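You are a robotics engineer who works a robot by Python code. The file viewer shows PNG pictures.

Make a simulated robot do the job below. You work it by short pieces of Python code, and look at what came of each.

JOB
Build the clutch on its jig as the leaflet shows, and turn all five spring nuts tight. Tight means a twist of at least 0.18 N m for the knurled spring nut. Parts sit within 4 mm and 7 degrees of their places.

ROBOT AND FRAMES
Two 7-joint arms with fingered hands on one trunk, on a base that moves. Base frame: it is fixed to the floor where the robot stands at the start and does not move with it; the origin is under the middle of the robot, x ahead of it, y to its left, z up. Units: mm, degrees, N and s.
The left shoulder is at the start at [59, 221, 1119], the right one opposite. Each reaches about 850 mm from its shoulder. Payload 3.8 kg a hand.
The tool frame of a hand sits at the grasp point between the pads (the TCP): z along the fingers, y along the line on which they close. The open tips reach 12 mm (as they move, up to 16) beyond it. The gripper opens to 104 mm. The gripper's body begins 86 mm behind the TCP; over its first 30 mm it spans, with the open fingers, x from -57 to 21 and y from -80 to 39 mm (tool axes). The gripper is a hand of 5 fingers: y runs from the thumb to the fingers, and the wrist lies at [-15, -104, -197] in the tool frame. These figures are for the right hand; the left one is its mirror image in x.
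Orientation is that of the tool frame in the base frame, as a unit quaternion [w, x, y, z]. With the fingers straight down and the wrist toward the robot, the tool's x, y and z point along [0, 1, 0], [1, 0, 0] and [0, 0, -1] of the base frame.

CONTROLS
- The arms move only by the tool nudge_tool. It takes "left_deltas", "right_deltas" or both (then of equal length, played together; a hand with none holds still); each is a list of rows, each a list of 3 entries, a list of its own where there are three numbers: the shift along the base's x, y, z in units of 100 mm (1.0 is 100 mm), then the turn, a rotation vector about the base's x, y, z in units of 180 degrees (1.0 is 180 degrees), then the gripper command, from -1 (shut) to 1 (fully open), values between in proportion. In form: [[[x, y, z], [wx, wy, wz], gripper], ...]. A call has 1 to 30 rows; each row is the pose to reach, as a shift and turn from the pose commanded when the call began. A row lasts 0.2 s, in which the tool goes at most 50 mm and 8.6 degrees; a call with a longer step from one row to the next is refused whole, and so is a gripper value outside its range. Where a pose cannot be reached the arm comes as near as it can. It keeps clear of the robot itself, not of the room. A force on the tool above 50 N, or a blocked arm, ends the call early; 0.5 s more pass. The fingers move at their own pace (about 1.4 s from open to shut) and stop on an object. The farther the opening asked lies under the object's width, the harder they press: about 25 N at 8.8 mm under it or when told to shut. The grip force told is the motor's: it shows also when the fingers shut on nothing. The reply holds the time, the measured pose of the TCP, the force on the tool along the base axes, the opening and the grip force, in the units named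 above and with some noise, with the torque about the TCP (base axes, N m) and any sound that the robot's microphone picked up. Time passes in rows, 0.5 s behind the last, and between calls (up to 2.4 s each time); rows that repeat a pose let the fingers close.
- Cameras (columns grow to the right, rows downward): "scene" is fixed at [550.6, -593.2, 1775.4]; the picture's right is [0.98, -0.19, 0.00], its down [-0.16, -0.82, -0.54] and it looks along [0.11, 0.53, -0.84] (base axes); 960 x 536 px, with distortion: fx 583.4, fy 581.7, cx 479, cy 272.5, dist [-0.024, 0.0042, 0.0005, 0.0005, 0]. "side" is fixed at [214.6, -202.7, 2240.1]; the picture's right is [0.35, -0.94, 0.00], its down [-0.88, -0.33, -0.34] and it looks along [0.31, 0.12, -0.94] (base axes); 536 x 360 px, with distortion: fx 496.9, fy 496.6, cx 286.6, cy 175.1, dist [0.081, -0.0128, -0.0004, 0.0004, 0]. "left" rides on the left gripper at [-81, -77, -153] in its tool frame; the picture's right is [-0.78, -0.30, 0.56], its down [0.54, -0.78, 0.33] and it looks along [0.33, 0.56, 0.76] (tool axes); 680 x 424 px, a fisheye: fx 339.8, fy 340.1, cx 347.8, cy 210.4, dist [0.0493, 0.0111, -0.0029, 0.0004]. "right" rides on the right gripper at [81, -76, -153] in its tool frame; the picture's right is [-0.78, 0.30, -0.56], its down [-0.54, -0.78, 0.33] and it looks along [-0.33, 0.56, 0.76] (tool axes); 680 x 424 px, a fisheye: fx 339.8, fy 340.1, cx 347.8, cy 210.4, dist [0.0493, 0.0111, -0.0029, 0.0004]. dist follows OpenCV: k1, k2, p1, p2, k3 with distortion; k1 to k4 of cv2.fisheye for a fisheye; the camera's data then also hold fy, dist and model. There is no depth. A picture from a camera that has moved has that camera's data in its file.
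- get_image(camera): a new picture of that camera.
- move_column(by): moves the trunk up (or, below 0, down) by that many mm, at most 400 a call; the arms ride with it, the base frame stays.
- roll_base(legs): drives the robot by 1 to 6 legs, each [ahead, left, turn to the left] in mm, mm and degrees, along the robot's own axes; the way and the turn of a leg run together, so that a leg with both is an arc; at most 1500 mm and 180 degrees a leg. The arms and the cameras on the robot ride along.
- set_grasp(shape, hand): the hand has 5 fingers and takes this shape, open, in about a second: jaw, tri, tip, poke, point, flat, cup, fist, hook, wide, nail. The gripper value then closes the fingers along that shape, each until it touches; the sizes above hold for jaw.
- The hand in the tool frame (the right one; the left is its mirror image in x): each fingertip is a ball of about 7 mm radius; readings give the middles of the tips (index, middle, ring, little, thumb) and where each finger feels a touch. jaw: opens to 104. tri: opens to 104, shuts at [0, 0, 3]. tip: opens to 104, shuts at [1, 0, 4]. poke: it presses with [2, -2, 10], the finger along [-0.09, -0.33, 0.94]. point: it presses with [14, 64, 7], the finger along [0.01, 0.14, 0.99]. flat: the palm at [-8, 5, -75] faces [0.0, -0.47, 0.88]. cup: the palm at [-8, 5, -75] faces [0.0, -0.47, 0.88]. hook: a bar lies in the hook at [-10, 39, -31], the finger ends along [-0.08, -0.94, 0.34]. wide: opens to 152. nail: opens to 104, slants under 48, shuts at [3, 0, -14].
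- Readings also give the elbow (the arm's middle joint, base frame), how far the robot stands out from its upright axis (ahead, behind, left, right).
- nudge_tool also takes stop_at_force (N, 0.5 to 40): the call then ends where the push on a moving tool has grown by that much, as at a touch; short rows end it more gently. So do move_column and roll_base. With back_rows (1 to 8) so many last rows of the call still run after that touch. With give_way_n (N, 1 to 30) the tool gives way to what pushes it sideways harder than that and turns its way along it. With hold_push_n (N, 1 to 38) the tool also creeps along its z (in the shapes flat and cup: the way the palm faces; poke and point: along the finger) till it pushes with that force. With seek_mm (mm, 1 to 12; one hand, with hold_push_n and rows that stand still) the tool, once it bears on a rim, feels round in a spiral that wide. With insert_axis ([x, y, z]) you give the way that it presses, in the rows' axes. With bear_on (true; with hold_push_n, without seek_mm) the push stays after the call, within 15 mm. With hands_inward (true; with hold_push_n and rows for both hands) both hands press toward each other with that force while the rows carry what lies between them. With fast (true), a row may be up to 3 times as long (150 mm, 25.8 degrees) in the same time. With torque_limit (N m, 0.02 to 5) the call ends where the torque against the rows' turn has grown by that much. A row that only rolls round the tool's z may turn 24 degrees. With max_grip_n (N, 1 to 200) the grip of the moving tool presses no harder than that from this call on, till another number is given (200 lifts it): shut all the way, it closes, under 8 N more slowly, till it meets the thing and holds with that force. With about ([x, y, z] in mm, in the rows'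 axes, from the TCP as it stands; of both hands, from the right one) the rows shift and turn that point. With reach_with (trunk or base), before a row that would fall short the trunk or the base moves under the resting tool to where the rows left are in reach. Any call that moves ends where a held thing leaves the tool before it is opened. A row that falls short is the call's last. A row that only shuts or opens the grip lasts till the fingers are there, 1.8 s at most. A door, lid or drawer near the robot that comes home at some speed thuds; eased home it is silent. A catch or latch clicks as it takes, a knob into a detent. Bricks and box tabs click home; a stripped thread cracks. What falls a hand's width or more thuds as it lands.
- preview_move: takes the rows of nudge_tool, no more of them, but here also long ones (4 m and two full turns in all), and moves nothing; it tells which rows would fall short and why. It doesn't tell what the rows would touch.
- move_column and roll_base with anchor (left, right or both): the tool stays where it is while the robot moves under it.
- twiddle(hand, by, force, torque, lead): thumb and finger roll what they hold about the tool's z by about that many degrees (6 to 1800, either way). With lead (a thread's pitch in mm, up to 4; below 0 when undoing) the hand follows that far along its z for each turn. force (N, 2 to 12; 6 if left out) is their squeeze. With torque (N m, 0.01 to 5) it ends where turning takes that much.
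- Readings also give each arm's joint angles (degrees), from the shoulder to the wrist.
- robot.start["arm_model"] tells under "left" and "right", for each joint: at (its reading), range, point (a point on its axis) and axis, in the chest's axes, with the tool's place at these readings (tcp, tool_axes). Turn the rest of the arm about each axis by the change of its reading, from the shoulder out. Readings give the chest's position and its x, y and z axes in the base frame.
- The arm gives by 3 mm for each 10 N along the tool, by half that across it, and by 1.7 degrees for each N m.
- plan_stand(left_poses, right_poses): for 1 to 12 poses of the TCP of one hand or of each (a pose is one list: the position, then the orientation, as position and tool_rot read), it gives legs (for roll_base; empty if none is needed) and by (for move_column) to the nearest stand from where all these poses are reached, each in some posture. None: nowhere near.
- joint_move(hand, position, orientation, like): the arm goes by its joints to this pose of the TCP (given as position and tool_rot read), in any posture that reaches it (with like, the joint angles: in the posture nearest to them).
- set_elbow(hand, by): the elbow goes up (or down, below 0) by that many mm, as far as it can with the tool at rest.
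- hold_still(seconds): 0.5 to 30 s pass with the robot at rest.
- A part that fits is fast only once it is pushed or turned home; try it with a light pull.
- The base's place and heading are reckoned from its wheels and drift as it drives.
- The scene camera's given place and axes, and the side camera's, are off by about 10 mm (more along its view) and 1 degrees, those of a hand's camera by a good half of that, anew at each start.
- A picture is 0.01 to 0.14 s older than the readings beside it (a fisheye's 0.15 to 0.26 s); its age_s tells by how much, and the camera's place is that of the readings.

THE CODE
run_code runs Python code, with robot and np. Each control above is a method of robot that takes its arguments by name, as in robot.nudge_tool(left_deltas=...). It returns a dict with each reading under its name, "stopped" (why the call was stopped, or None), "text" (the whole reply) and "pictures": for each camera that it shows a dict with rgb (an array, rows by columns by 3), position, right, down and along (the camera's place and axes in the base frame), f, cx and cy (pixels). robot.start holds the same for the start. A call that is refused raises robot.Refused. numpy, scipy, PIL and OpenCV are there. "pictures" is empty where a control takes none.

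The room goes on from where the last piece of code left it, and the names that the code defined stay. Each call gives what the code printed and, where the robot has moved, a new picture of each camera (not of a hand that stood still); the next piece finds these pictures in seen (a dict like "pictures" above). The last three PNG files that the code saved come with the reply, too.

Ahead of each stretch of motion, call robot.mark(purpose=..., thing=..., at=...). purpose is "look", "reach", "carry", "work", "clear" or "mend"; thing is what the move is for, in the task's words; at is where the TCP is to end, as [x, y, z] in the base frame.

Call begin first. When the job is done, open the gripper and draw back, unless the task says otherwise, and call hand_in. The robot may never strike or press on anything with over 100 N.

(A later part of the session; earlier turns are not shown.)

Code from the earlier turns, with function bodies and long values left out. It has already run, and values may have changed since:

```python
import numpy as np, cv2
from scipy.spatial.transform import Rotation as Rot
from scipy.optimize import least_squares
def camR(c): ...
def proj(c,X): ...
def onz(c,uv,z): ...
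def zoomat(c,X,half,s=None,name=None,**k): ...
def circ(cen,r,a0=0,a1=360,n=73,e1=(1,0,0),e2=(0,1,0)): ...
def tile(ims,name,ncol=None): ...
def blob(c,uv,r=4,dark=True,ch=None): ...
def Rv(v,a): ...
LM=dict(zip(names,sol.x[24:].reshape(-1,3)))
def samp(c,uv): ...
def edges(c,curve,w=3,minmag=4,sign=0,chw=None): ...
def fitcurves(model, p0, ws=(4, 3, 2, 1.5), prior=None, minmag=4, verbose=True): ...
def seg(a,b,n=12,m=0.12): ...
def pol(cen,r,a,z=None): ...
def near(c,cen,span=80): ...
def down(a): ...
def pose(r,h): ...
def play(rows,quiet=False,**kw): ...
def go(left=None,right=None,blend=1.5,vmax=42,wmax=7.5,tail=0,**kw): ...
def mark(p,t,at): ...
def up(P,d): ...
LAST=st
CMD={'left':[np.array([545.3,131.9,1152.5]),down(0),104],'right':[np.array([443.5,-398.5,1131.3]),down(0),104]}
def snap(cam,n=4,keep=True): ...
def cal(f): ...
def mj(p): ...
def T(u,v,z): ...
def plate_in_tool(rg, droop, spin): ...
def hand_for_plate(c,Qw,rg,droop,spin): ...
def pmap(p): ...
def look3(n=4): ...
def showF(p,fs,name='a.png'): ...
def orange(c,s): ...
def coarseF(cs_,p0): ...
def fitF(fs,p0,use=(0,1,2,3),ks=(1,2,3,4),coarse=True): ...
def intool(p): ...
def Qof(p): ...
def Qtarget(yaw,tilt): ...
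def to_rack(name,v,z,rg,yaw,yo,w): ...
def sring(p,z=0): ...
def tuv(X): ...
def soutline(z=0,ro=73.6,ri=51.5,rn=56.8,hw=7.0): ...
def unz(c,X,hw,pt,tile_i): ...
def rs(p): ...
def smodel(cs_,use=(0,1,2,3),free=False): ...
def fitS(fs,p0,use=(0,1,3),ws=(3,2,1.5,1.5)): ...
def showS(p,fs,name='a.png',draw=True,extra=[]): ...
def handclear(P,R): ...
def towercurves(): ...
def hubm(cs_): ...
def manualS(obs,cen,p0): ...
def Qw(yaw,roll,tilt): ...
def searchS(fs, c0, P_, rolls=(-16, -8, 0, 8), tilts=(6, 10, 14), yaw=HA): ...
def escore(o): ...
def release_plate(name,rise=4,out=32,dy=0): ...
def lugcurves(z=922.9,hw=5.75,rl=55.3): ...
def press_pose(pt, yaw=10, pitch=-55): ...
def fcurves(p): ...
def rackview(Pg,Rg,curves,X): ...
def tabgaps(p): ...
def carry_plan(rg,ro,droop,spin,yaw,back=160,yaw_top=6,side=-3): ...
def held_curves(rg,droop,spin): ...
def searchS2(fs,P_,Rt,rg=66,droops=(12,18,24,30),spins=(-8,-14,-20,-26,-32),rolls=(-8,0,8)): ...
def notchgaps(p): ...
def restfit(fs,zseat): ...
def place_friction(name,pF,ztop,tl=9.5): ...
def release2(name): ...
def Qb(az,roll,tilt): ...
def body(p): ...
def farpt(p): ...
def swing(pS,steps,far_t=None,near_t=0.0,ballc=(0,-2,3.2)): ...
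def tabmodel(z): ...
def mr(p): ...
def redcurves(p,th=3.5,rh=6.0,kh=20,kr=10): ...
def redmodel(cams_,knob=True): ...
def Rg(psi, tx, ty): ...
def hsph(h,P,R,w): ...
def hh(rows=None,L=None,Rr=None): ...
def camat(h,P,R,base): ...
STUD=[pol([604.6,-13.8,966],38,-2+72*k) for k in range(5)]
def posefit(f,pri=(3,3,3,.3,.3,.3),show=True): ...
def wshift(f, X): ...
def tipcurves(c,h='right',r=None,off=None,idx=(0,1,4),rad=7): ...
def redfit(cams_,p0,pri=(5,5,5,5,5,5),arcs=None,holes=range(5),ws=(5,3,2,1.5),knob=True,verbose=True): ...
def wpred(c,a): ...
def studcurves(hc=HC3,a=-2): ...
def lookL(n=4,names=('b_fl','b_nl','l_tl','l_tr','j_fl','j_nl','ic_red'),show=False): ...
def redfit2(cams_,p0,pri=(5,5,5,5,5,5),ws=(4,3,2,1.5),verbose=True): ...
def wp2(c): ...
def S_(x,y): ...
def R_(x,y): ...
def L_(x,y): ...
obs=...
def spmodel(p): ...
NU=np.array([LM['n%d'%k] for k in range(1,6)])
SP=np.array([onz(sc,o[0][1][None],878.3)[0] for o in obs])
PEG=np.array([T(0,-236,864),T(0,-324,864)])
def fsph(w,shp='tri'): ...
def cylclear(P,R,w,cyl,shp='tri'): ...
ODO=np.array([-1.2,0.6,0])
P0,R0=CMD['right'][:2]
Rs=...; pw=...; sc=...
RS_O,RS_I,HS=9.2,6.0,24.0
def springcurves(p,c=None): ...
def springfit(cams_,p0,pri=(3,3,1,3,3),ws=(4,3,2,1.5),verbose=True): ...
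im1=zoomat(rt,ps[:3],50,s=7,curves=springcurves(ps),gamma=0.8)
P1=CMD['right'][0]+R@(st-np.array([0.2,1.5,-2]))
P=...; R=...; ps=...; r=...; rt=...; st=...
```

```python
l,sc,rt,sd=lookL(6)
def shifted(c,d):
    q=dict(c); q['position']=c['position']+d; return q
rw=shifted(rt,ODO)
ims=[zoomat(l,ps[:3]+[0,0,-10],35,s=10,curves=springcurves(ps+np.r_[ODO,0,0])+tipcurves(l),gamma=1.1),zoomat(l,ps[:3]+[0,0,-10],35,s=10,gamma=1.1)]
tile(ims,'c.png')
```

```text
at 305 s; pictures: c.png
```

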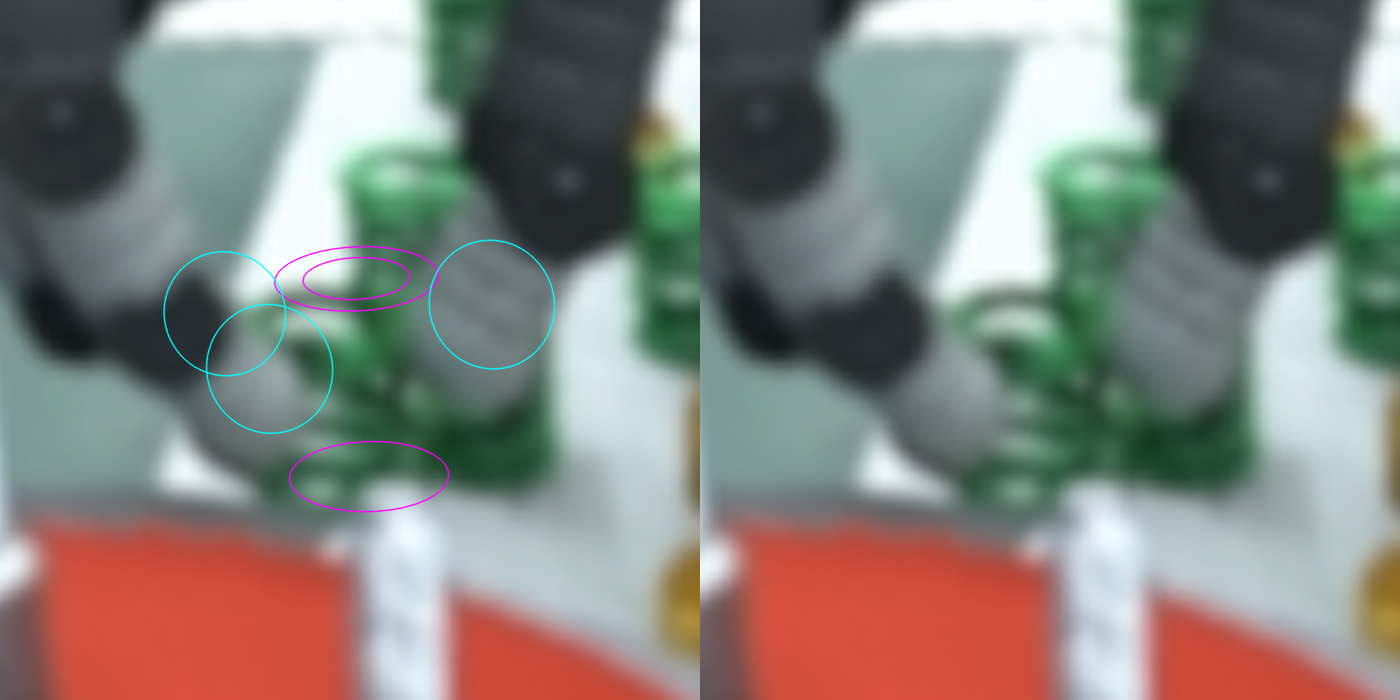

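```python
ODJ=np.array([-1.2,0.6,-2.0]); ODT=np.array([2.1,0,-4.3])
def over(k,st,R,zb,dP=np.array([0,-1.5,-0.5])):
    return np.r_[STUD[k][:2],zb+HS]-R@st-ODJ-dP
Pv=over(0,st,Rs,970.5)
r=go(right=[(CMD['right'][0]+[0,8,35],None,None),([Pv[0]+3,-95,1000],None,None),(up(Pv,6),None,None),(Pv,None,None,10)],tail=2)
def seespring(k,st0=None,name='c.png'):
    global l,sc,rt,sd
    l,sc,rt,sd=lookL(); P,R=pose(LAST,'right'); st0=st if st0 is None else st0
    pr_=springfit([rt],np.r_[P+R@st0,0,0],pri=(2,2,.5,5,5),verbose=False); s1=R.T@(pr_[:3]-P)
    print('in tool',s1,'tilt',pr_[3:])
    pw_=pr_+np.r_[ODJ,0,0]
    ims=[zoomat(l,pw_[:3]-[0,0,20],50,s=6.5,curves=springcurves(pw_)+studcurves()+tipcurves(l,off=ODJ)),zoomat(sc,pw_[:3]-[0,0,15],25,s=13,curves=springcurves(pw_)+studcurves()),zoomat(shifted(rt,ODJ),pw_[:3]-[0,0,15],55,s=6,curves=springcurves(pw_)+studcurves(),gamma=0.8)]
    tile(ims,name); return pr_,s1
pr_,st=seespring(0)
```

```text
t=307.5 stop=None
 right: P=[644.1 -15.6 995.9] dP=[ 0.92 -2.39  1.31] dR=[-0.01 -0.26 -0.1 ] F=[-0.9, 0.3, 0.2] M=[-0.02, -0.03, -0.01] w=12.6 gf=4.4 q=[72, 21, -43, 101, 50, -93, 21] el=[407, -306, 1005]
  left_mean force: [-0.23, -0.15, 0.1]
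  right_mean force: [0.12, 0.32, 0.07]
  right_touch: [[3.4, 7.5, 4.1], [-7.5, 9.2, 4.0], None, None, [-1.4, -8.9, 2.5]]
  right joints allow a turn about the tool's z of: [150.0, -110.0]
in tool [-0.12 -1.75 -2.44] tilt [ 1.33 -3.99]
at 308 s; pictures: scene, right, side, c.png
```

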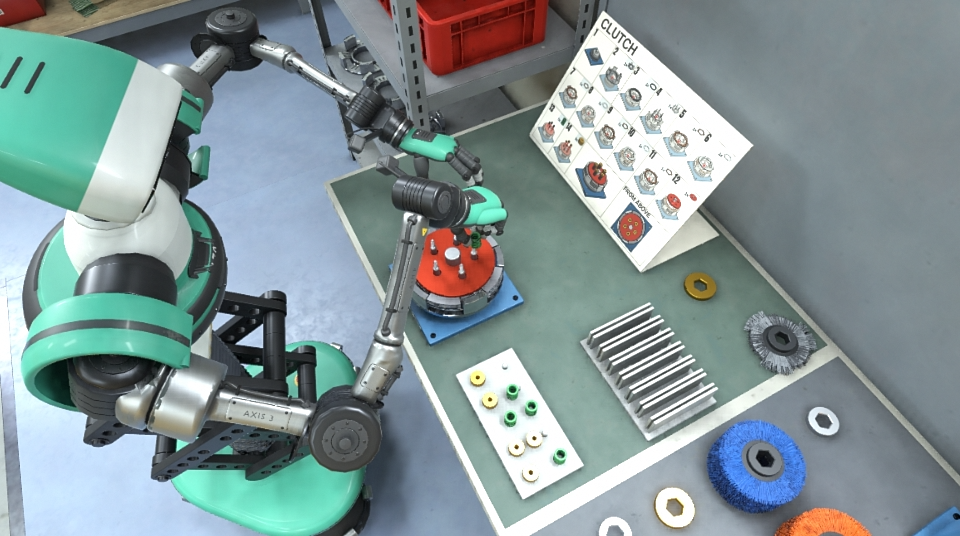

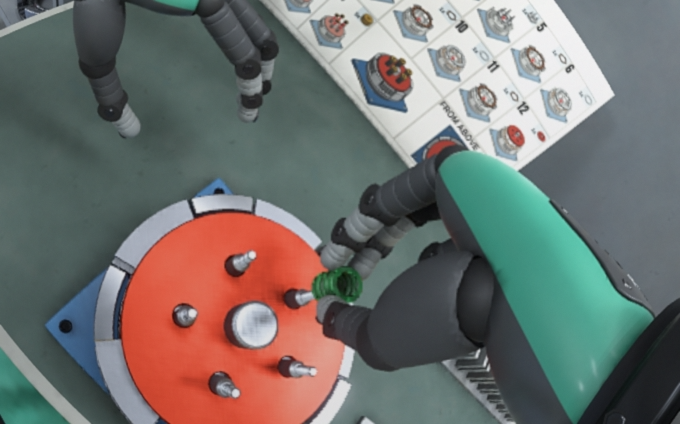

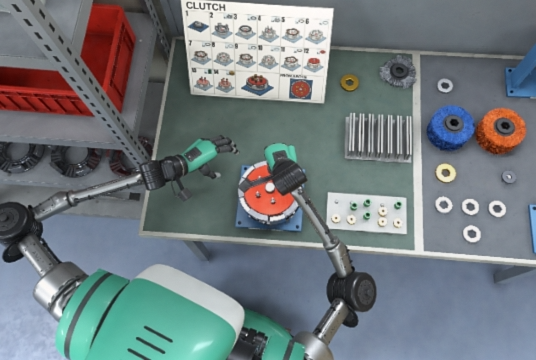

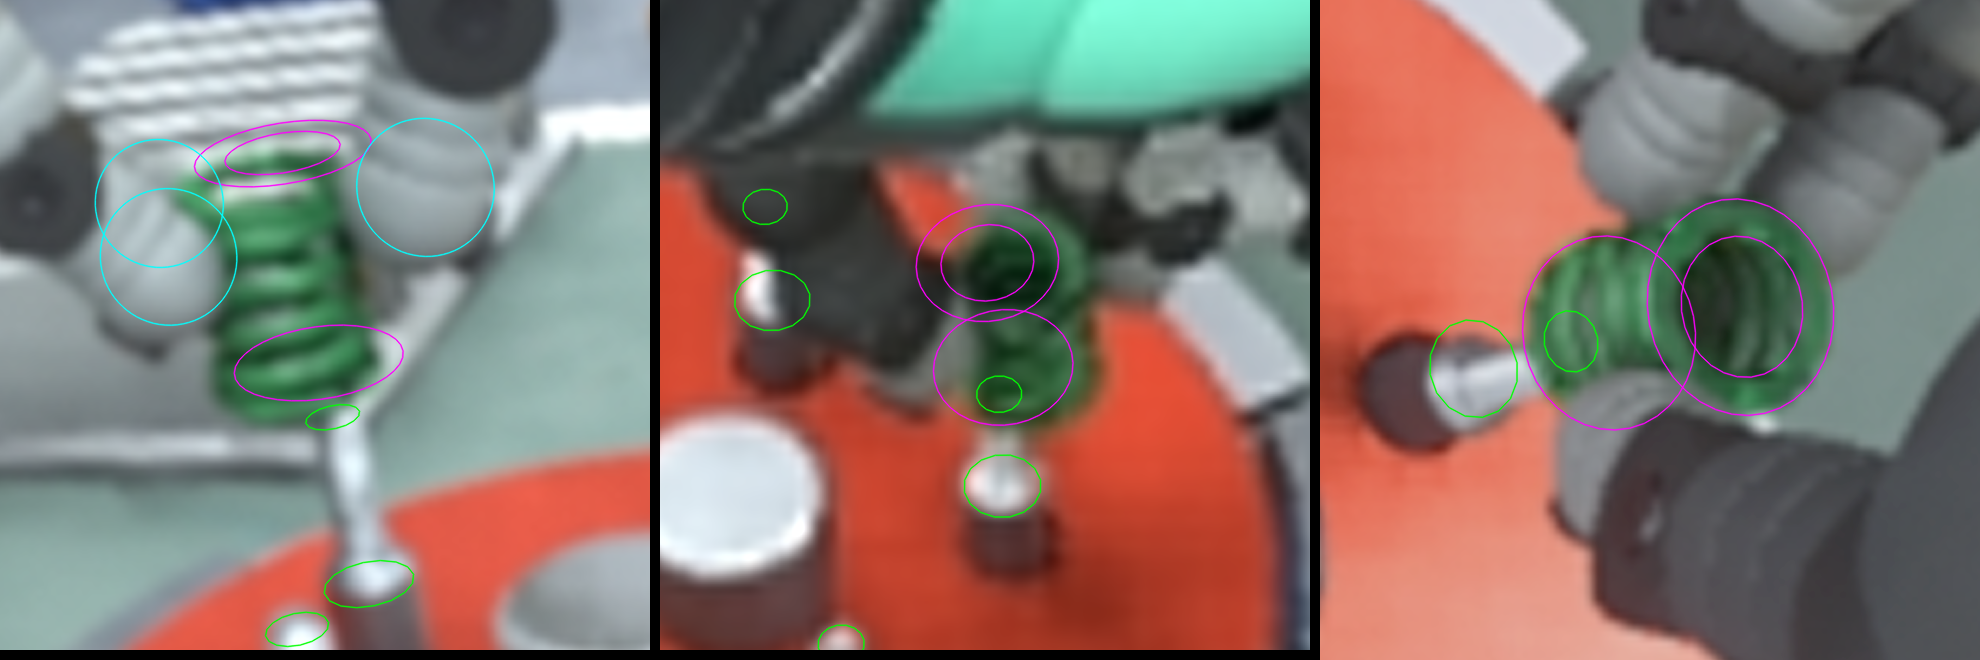

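```python
def springfitW(cams_,p0,pri=(5,5,5,3,3),ws=(4,3,2,1.5),verbose=True,top=True):
    def m(p):
        W=pmap([p[0],p[1],p[2],0,p[3],p[4]]); o=[]
        for c in cams_:
            a0,a1=near(c,p0[:3],90); g={'chw':[-1,1,0],'minmag':6}
            if top: o.append((c,W(circ([0,0,-1],RS_O,a0+200,a1+160,12)),g))
            o.append((c,W(circ([0,0,-HS+1],RS_O,a0,a1,24)),g))
            for a in (a0,a1): o.append((c,W(seg(pol([0,0,-10],RS_O-.3,a),pol([0,0,-HS+1],RS_O-.3,a),8)),g))
        return o
    return fitcurves(m,p0,ws=ws,prior=pri,verbose=verbose)
def sbot(p): return pmap([p[0],p[1],p[2],0,p[3],p[4]])(np.array([[0,0,-HS]]))[0]
pw_=springfitW([l,sc],pr_+np.r_[ODJ+[3.5,0,-3],0,0]); print('bottom',sbot(pw_),'stud',STUD[0],'world-reading',pw_[:3]-pr_[:3])
ims=[zoomat(l,pw_[:3]-[0,0,20],40,s=8,curves=springcurves(pw_)+studcurves()),zoomat(sc,pw_[:3]-[0,0,15],20,s=16,curves=springcurves(pw_)+studcurves())]
tile(ims,'c.png')
```

```text
fit [645.17 -13.58 993.1   -6.96  -5.25] n 97 med 0.27 inl 0.75
bottom [647.36 -16.49 969.38] stud [642.58 -15.13 966.  ] world-reading [ 2.47  3.09 -5.23]
at 308 s; pictures: c.png
```

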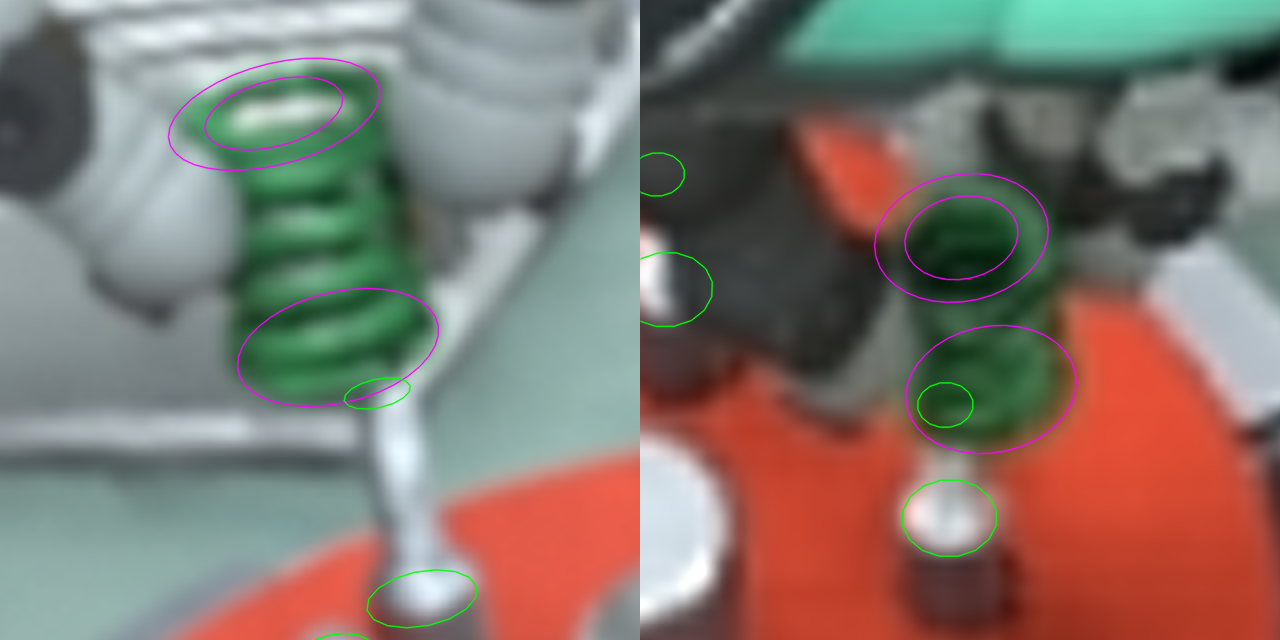

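```python
PRED=pw.copy(); print(PRED)
def jigcurves(c,free=range(5)):
    W=pmap(PRED); o=[]; a0,a1=near(c,PRED[:3],180)
    o.append((W(circ([0,0,0],73.4,0,360,120)),{'chw':[1,-1,0],'minmag':15}))
    return o
def regR(rt,init=None,names=('b_fl','b_nl','b_nr','b_fr'),verbose=True):
    # translation of the right camera (plus a little turn) that puts the jig where it is known to be
    d0=np.zeros(3) if init is None else np.asarray(init,float)
    def cam(p):
        c=shifted(rt,p[:3]); Q=Rot.from_rotvec(np.radians(p[3:])).as_matrix()
        for k in ('right','down','along'): c[k]=Q@c[k]
        return c
    p=np.r_[d0,0,0,0]; W=pmap(PRED); rim=W(circ([0,0,0],73.4,0,360,120)); kn=W(circ([0,0,19.5],13.3,0,360,40))
    for w in (6,4,2.5,1.5):
        c=cam(p); E=[(rim,edges(c,rim,w,minmag=15,chw=[1,-1,0]))]
        a0,a1=near(c,PRED[:3],70); k2=circ(up(PRED[:3],19.3),13.3,a0+180,a1+180,20); E.append((k2,edges(c,k2,w,minmag=15,chw=[1,-1,0])))
        bl=[]
        for n in names:
            u=proj(c,LM[n])[0]; v=LM[n]-c['position']; rad=4.6*340/np.linalg.norm(v)
            if not(15<u[0]<665 and 15<u[1]<409): continue
            ring=samp(c,u+2.0*rad*np.array([[np.cos(t),np.sin(t)] for t in np.arange(0,6.28,.5)]))
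            if ((ring[:,2]-ring[:,0])>20).mean()<0.8: continue
            bl.append((LM[n],blob(c,u,int(round(rad*1.5)),True,2)))
        def res(p):
            c=cam(p); o=[(((proj(c,X)-e[0])*e[1]).sum(1))[e[2]] for X,e in E]
            o+=[3*(proj(c,X)[0]-u) for X,u in bl]
            return np.concatenate(o+[(p[:3]-d0)/10,p[3:]/0.1])
        s=least_squares(res,p,loss='cauchy',f_scale=0.6); p=s.x
    if verbose: print('regR',p,'n',len(s.fun),'med',round(float(np.median(np.abs(s.fun))),2),'bolts',[np.round(proj(cam(p),X)[0]-u,1).tolist() for X,u in bl])
    return cam(p),p[:3]
rw,od=regR(rt,[1,0.5,-4])
def springfit3(l,sc,rw,p0,pri=(5,5,5,3,3),ws=(4,3,2,1.5),verbose=True):
    def m(p):
        W=pmap([p[0],p[1],p[2],0,p[3],p[4]]); o=[]
        for c in (l,sc,rw):
            a0,a1=near(c,p0[:3],90); g={'chw':[-1,1,0],'minmag':6}
            if c is not sc: o.append((c,W(circ([0,0,-0.7],RS_O,a0+200,a1+160,12)),g))
            o.append((c,W(circ([0,0,-HS+0.7],RS_O-.2,a0,a1,24 if c is not sc else 10)),g))
            if c is l:
                for a in (a0,a1): o.append((c,W(seg(pol([0,0,-10],RS_O-.3,a),pol([0,0,-HS+1],RS_O-.3,a),8)),g))
            if c is rw: o.append((c,W(circ([0,0,-0.7],RS_I,a0,a1,14)),{'chw':[0,1,0],'minmag':3}))
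        return o
    return fitcurves(m,p0,ws=ws,prior=pri,verbose=verbose)
pw_=springfit3(l,sc,rw,pr_+np.r_[od,0,0]); print('bottom',sbot(pw_),'stud',STUD[0],'world-reading',pw_[:3]-pr_[:3])
ims=[zoomat(l,pw_[:3]-[0,0,20],40,s=8,curves=springcurves(pw_)+studcurves()),zoomat(sc,pw_[:3]-[0,0,15],20,s=16,curves=springcurves(pw_)+studcurves()),zoomat(rw,pw_[:3]-[0,0,40],80,s=4,curves=springcurves(pw_)+studcurves(),gamma=0.8)]
tile(ims,'c.png')
```

```text
[605.44 -13.44 931.23  69.41  -0.09  -0.33]
regR [-3.94  1.53 -2.88 -0.02 -1.04  0.01] n 111 med 0.13 bolts [[-2.2, 0.8]]
fit [640.12 -16.2  993.08   3.63 -14.34] n 90 med 0.48 inl 0.59
bottom [646.07 -14.69 969.87] stud [642.58 -15.13 966.  ] world-reading [-2.58  0.48 -5.25]
at 308 s; pictures: c.png
```

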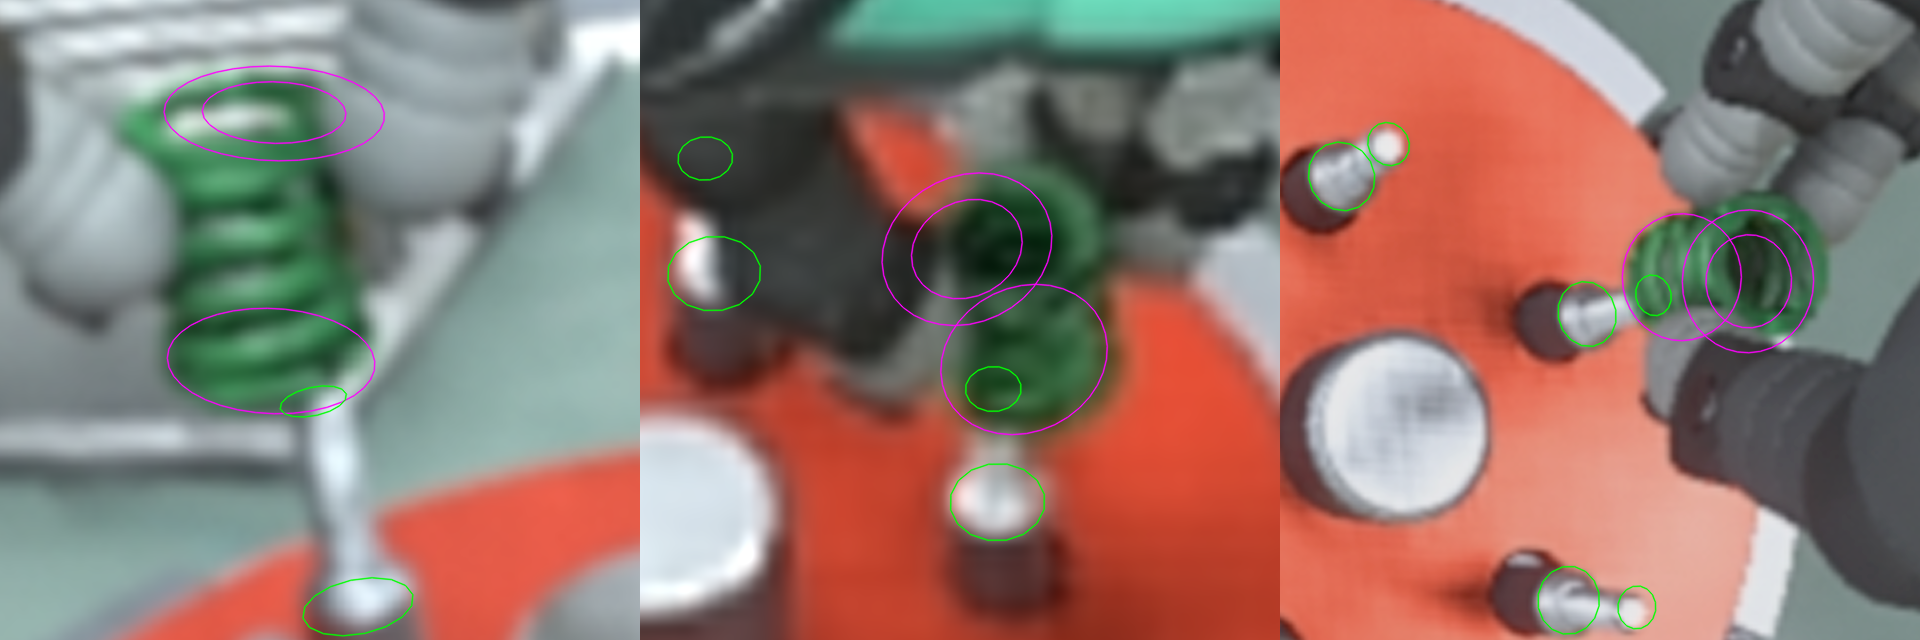

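```python
def rob(e,s=0.5): return np.sign(e)*s*np.sqrt(np.log1p((e/s)**2))
def fitcurves(model,p0,ws=(4,3,2,1.5),prior=None,minmag=4,verbose=True):
    p=np.array(p0,float); p00=p.copy()
    for w in ws:
        M=model(p); E=[edges(m[0],m[1],w,**({'minmag':minmag}|(m[2] if len(m)>2 else {}))) for m in M]
        def r(p):
            o=[rob((((proj(m[0],m[1])-e[0])*e[1]).sum(1))[e[2]],max(0.4,w/4)) for m,e in zip(model(p),E)]
            o.append((p-p00)/(np.asarray(prior,float) if prior is not None else 1e3)*0.8)
            return np.concatenate(o)
        s=least_squares(r,p); p=s.x
    if verbose:
        e=s.fun[:-len(p)]; print('fit',p,'n',len(e),'med',round(float(np.median(np.abs(e))),2),'inl',round(float((np.abs(e)<0.45).mean()),2))
    return p
def camp(rt,p):
    c=shifted(rt,p[:3]); Q=Rot.from_rotvec(np.radians(p[3:6])).as_matrix()
    for k in ('right','down','along'): c[k]=Q@c[k]
    return c
def regR(rt,init=None,names=('b_fl','b_nl','b_nr','b_fr'),verbose=True,rs=0.25):
    d0=np.zeros(3) if init is None else np.asarray(init,float)
    p=np.r_[d0,0,0,0,0]; W=pmap(PRED); rim=lambda p:W(circ([0,0,-0.5],73.4+p[6],0,360,120))
    for w in (6,4,2.5,1.5):
        c=camp(rt,p); a0,a1=near(c,PRED[:3],180); e1=edges(c,rim(p),w,minmag=15,chw=[1,-1,0])
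        k2=circ(up(PRED[:3],19.3),13.3,0,360,36); e2=edges(c,k2,w,minmag=20,chw=[1,-1,0])
        v=c['position']-PRED[:3]
        if np.hypot(*v[:2])>15: e2[2][((k2-PRED[:3])[:,:2]@v[:2])>0]=False
        bl=[]
        for n in names:
            u=proj(c,LM[n])[0]; v=LM[n]-c['position']; rad=4.6*340/np.linalg.norm(v)
            if not(15<u[0]<665 and 15<u[1]<409): continue
            ring=samp(c,u+2.0*rad*np.array([[np.cos(t),np.sin(t)] for t in np.arange(0,6.28,.5)]))
            if ((ring[:,2]-ring[:,0])>20).mean()<0.8: continue
            bl.append((LM[n],blob(c,u,int(round(rad*1.5)),True,2)))
        def res(p):
            c=camp(rt,p); o=[0.6*rob((((proj(c,X)-e[0])*e[1]).sum(1))[e[2]],max(.5,w/4)) for X,e in ((rim(p),e1),(k2,e2))]
            o+=[2*rob(proj(c,X)[0]-u,1.5) for X,u in bl]
            return np.concatenate(o+[(p[:3]-d0)/10,p[3:6]/rs,p[6:]/0.5])
        s=least_squares(res,p); p=s.x
    if verbose: print('regR',p,'n',len(s.fun),'med',round(float(np.median(np.abs(s.fun))),2),'bolts',[np.round(proj(camp(rt,p),X)[0]-u,1).tolist() for X,u in bl])
    c=camp(rt,p); Pq=pose(LAST,'right')[0]
    return c,c['position']+camR(c)@(camR(rt).T@(Pq-rt['position']))-Pq
rw,od=regR(rt,[1,0.5,-4]); print(od)
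pw_=springfit3(l,sc,rw,pr_+np.r_[2.5,1,-4,0,0]); print('bottom',sbot(pw_),'stud',STUD[0],'world-reading',pw_[:3]-pr_[:3])
ims=[zoomat(l,pw_[:3]-[0,0,20],40,s=8,curves=springcurves(pw_)+studcurves()),zoomat(sc,pw_[:3]-[0,0,15],20,s=16,curves=springcurves(pw_)+studcurves()),zoomat(rw,pw_[:3]-[0,0,40],80,s=4,curves=springcurves(pw_)+studcurves(),gamma=0.8)]
tile(ims,'c.png')
```

```text
regR [-0.2   1.49 -1.57 -0.   -0.01  0.05  0.09] n 110 med 0.11 bolts [[-0.2, 0.1]]
[-0.16  1.57 -1.56]
fit [644.81 -15.55 993.21   1.71  -2.78] n 100 med 0.32 inl 0.72
bottom [645.98 -14.83 969.25] stud [642.58 -15.13 966.  ] world-reading [ 2.1   1.13 -5.12]
at 308 s; pictures: c.png
```

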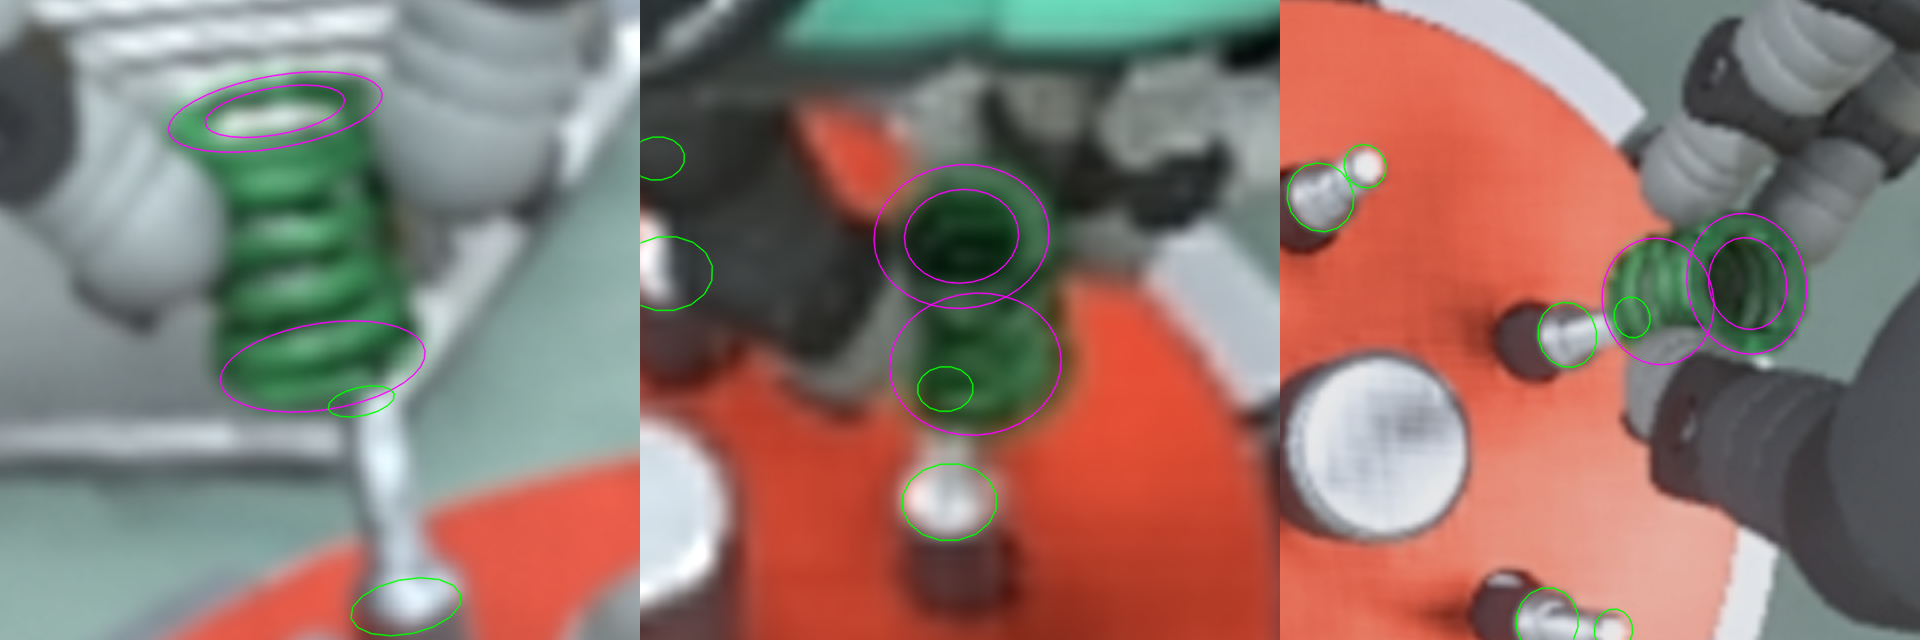

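```python
def corr(cw,Q,c1,od):
    # move a held thing's world point cw to c1, turning it by Q about that point
    Pw=pose(LAST,'right')[0]+od; P0,R0=CMD['right'][:2]
    return P0+(np.asarray(c1,float)+Q@(Pw-cw)-Pw),Q@R0
b=sbot(pw_); Q=Rv([1,0,0],-1.5)@Rv([0,1,0],2.8); odw=np.array([1.5,1,-4])
r=go(right=[(*corr(b,Q,np.r_[STUD[0][:2],969],odw),None,4),(*corr(b,Q,np.r_[STUD[0][:2],950],odw),None,5)],blend=1,tail=2,stop_at_force=2.5)
def seespring(k,g,name='c.png'):
    global l,sc,rt,sd,rw
    l,sc,rt,sd=lookL(); rw,od=regR(rt,[0,1.5,-1.5])
    pw_=springfit3(l,sc,rw,g,pri=(4,4,3,3,3),ws=(5,4,3,2,1.5)); b=sbot(pw_); P,R=pose(LAST,'right')
    print('bottom',b,'offset',(b-STUD[k])[:2],'tilt',pw_[3:],'top in tool',R.T@(pw_[:3]-P-od))
    ims=[zoomat(l,pw_[:3]-[0,0,20],45,s=7,curves=springcurves(pw_)+studcurves()),zoomat(sc,pw_[:3]-[0,0,15],21,s=15,curves=springcurves(pw_)+studcurves()),zoomat(rw,pw_[:3]-[0,0,25],63,s=5,curves=springcurves(pw_)+studcurves(),gamma=0.8)]
    tile(ims,name); return pw_,od
pw_,od=seespring(0,np.r_[STUD[0][:2],974,0,0])
```

```text
t=309.3 stop=None
 right: P=[640.  -14.6 974.7] dP=[-0.89 -1.69 -0.62] dR=[ 0.28 -0.21 -0.17] F=[-0.3, -0.5, -0.1] M=[0.0, -0.03, 0.0] w=14.2 gf=4.3 q=[72, 21, -45, 99, 50, -93, 21] el=[406, -303, 1001]
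  left_mean force: [0.11, 0.09, -0.4]
  right_mean force: [0.19, -0.11, -0.29]
  right_touch: [[3.8, 7.8, 4.1], [-6.5, 8.5, 3.9], None, None, [-1.3, -8.3, 1.7]]
  right joints allow a turn about the tool's z of: [140.0, -110.0]
regR [-0.39  1.95 -1.33  0.   -0.01  0.04  0.13] n 105 med 0.11 bolts [[-0.2, 0.0]]
fit [642.18 -14.34 973.19  -0.73   2.45] n 93 med 0.35 inl 0.66
bottom [641.16 -14.64 949.21] offset [-1.42  0.48] tilt [-0.73  2.45] top in tool [-2.87  1.15  0.11]
at 309 s; pictures: scene, right, side, c.png
```

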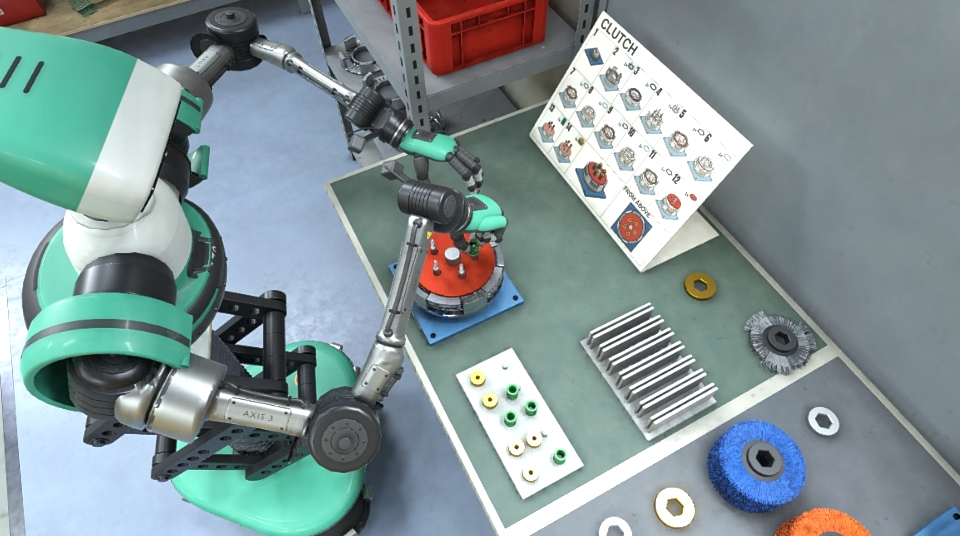

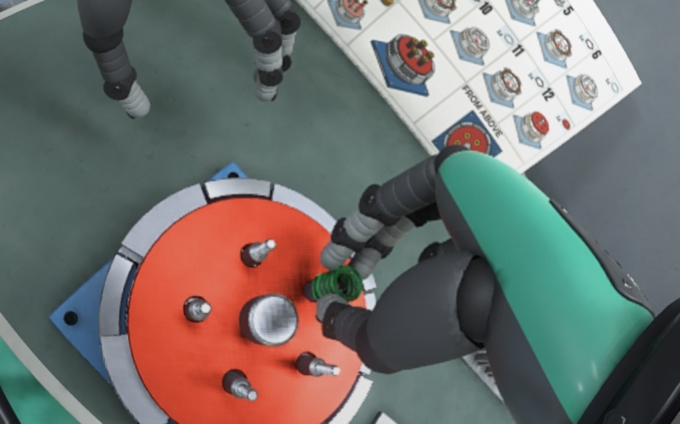

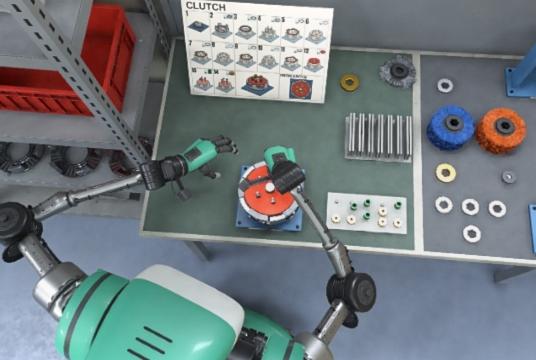

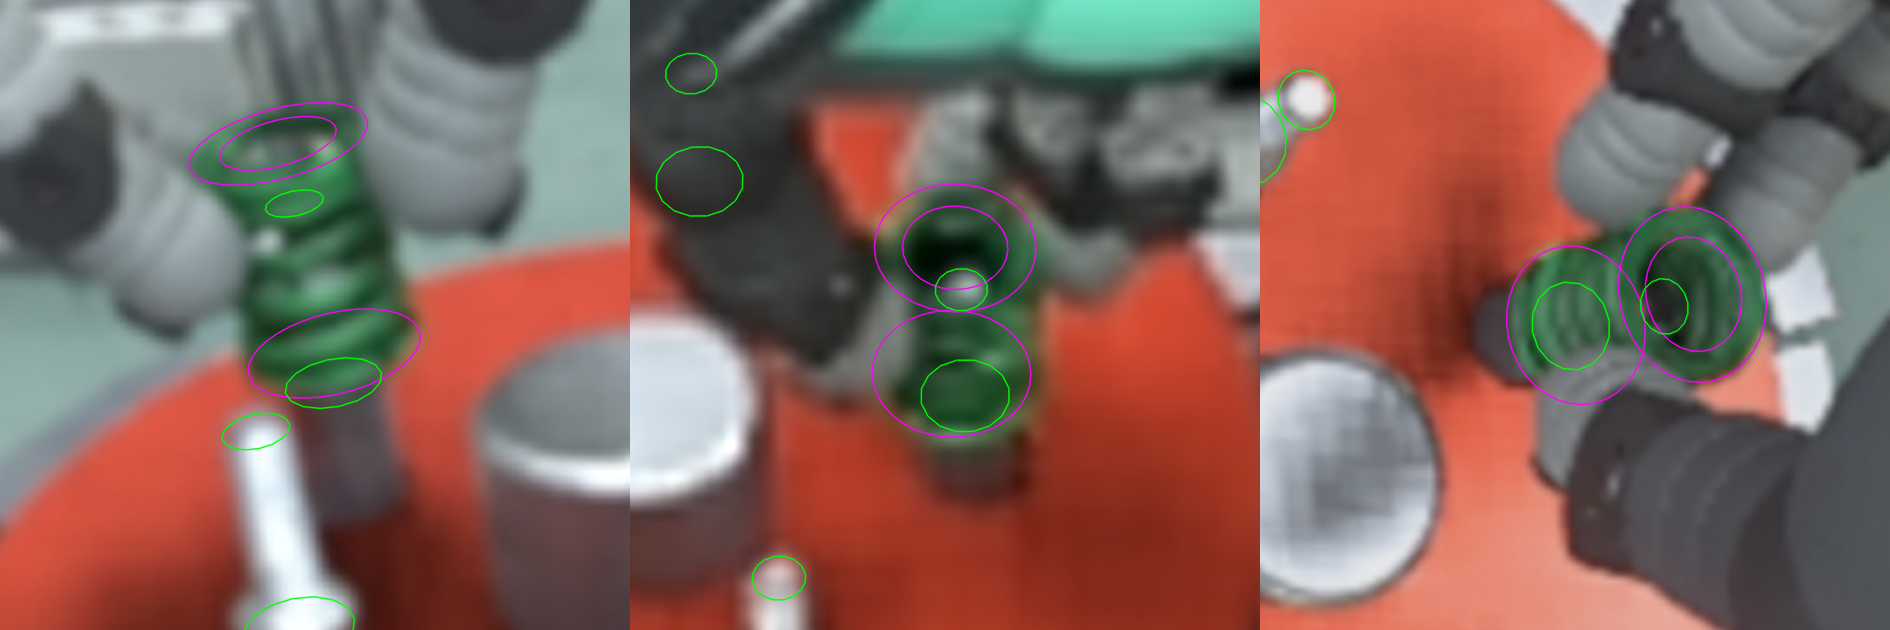

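```python
RS_O=8.9
P1=CMD['right'][0]+[0.6,-0.3,0]
r=go(right=[(up(P1,-2),None,None,3),(up(P1,-17),None,None,5)],blend=1,tail=1,stop_at_force=2.5)
pw_,od=seespring(0,np.r_[STUD[0][:2],pose(r,'right')[0][2]-1.5,0,0])
```

```text
t=310.7 stop=None
 right: P=[641.7 -13.7 957.5] dP=[ 0.21 -0.49 -0.82] dR=[ 0.28 -0.21 -0.17] F=[-0.1, 0.0, -0.2] M=[-0.03, 0.02, -0.02] w=14.3 gf=4.6 q=[70, 22, -46, 100, 50, -91, 21] el=[404, -308, 991]
  right_touch: [[4.1, 7.7, 4.2], [-7.4, 9.1, 4.4], None, None, [-0.5, -8.5, 1.9]]
  right joints allow a turn about the tool's z of: [140.0, -110.0]
regR [-0.73  1.9   0.67  0.01  0.01  0.01  0.14] n 97 med 0.12 bolts [[-0.2, 0.0]]
fit [643.51 -14.85 956.32  -2.19   3.48] n 80 med 0.22 inl 0.69
bottom [642.05 -15.76 932.38] offset [-0.52 -0.64] tilt [-2.19  3.48] top in tool [-4.    0.49  1.78]
at 311 s; pictures: scene, right, side, c.png
```

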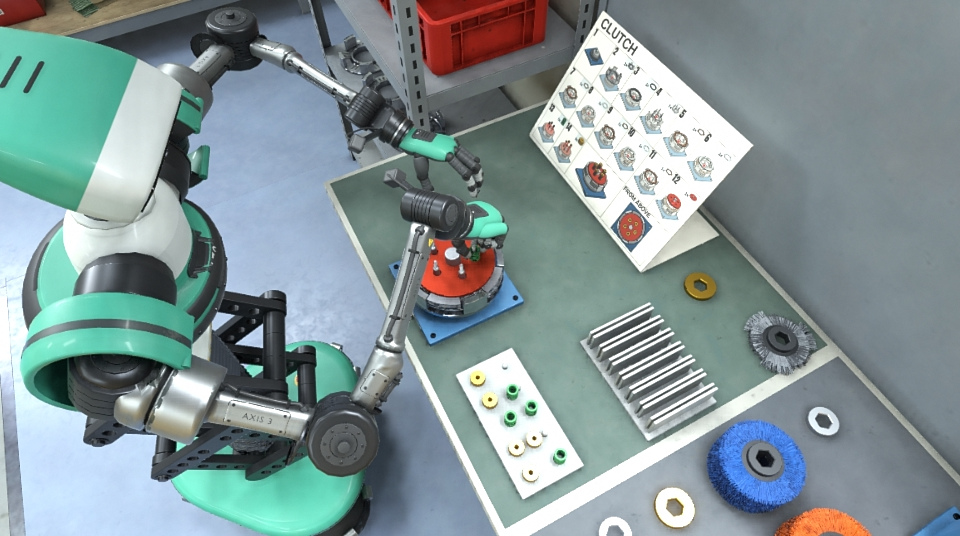

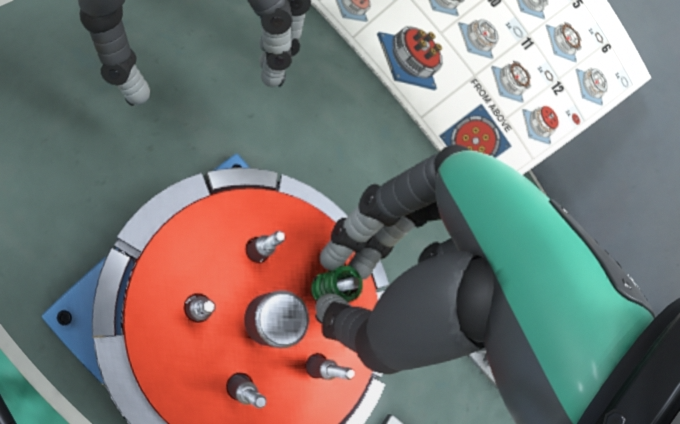

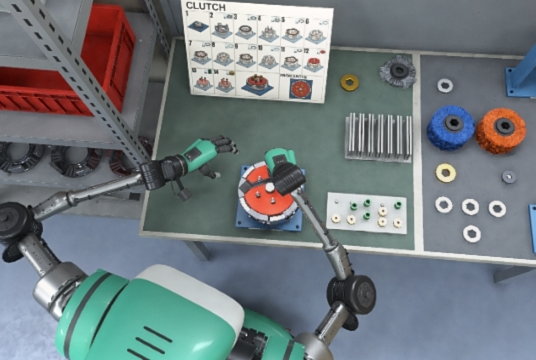

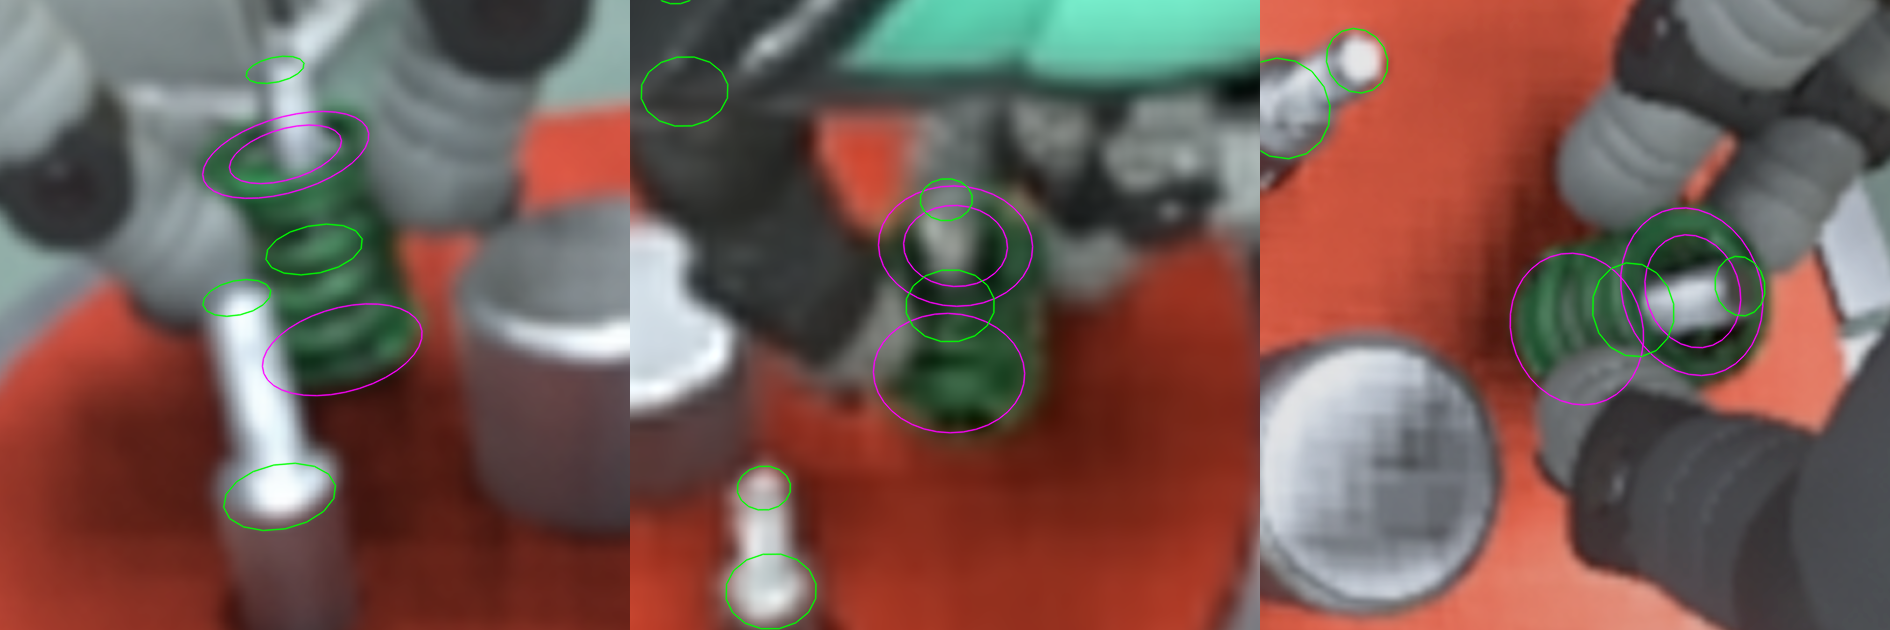

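```python
ODT=np.array([2.5,0.7,-4.3]); DPT=np.array([0.5,-1.8,0.3])
def release_and_fetch(k,yaw,name):
    P0,R0=CMD['right'][:2]
    mark('clear','spring',up(P0,32))
    r=play({'right':[(P0,R0,19),(P0,R0,23),(up(P0,3),R0,24),(up(P0,14),R0,25),(up(P0,32),R0,26)]},quiet=True)
    if r['stopped'] or k is None: return r
    R1=down(yaw); P1=SP[k]-ODT-DPT-R1[:,1]
    mark('reach',name,P1)
    r=go(right=[([0.7*P0[0]+0.3*P1[0],-100,992],None,28),(up(P1,55)+[0,10,0],R1,29),(up(P1,18),R1,29,22)],tail=2)
    return r
def seetray(k,name='c.png'):
    global l,sc,rt,sd
    l,sc,rt,sd=lookL(); P,R=pose(LAST,'right')
    ps=springfit([rt],np.r_[SP[k]-ODT,0,0],pri=(4,4,.15,.1,.1)); st=R.T@(ps[:3]-P); print('spring top in tool',st,'world-reading',SP[k]-ps[:3])
    ims=[zoomat(l,[605,-14,945],90,s=620/180),zoomat(l,up(SP[k],10),40,s=620/80,curves=tipcurves(l,off=SP[k]-ps[:3])+springcurves(np.r_[SP[k],0,0])),zoomat(rt,ps[:3],80,s=620/160,curves=tipcurves(rt,off=np.zeros(3))+springcurves(ps),gamma=0.8)]
    tile(ims,name); return st
r=release_and_fetch(1,42,'second spring')
st=seetray(1)
```

```text
t=315.2 stop=None
 right: P=[ 656.1 -251.9  897.8] dP=[-0.84 -2.45 -2.5 ] dR=[ 0.1  -0.05 -0.16] F=[-0.8, -0.3, 0.0] M=[0.03, 0.0, 0.02] w=28.0 gf=0.1 q=[49, 49, -24, 98, 71, -78, -17] el=[297, -432, 977]
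  left_mean force: [-0.52, 0.11, -0.23]
  right_mean force: [0.02, -0.13, 0.43]
  right joints allow a turn about the tool's z of: [190.0, -140.0]
fit [ 659.31 -250.97  882.63    0.     -0.  ] n 66 med 0.3 inl 0.8
spring top in tool [-1.46  2.99 15.18] world-reading [ 1.37  1.09 -4.33]
at 315 s; pictures: scene, right, side, c.png
```

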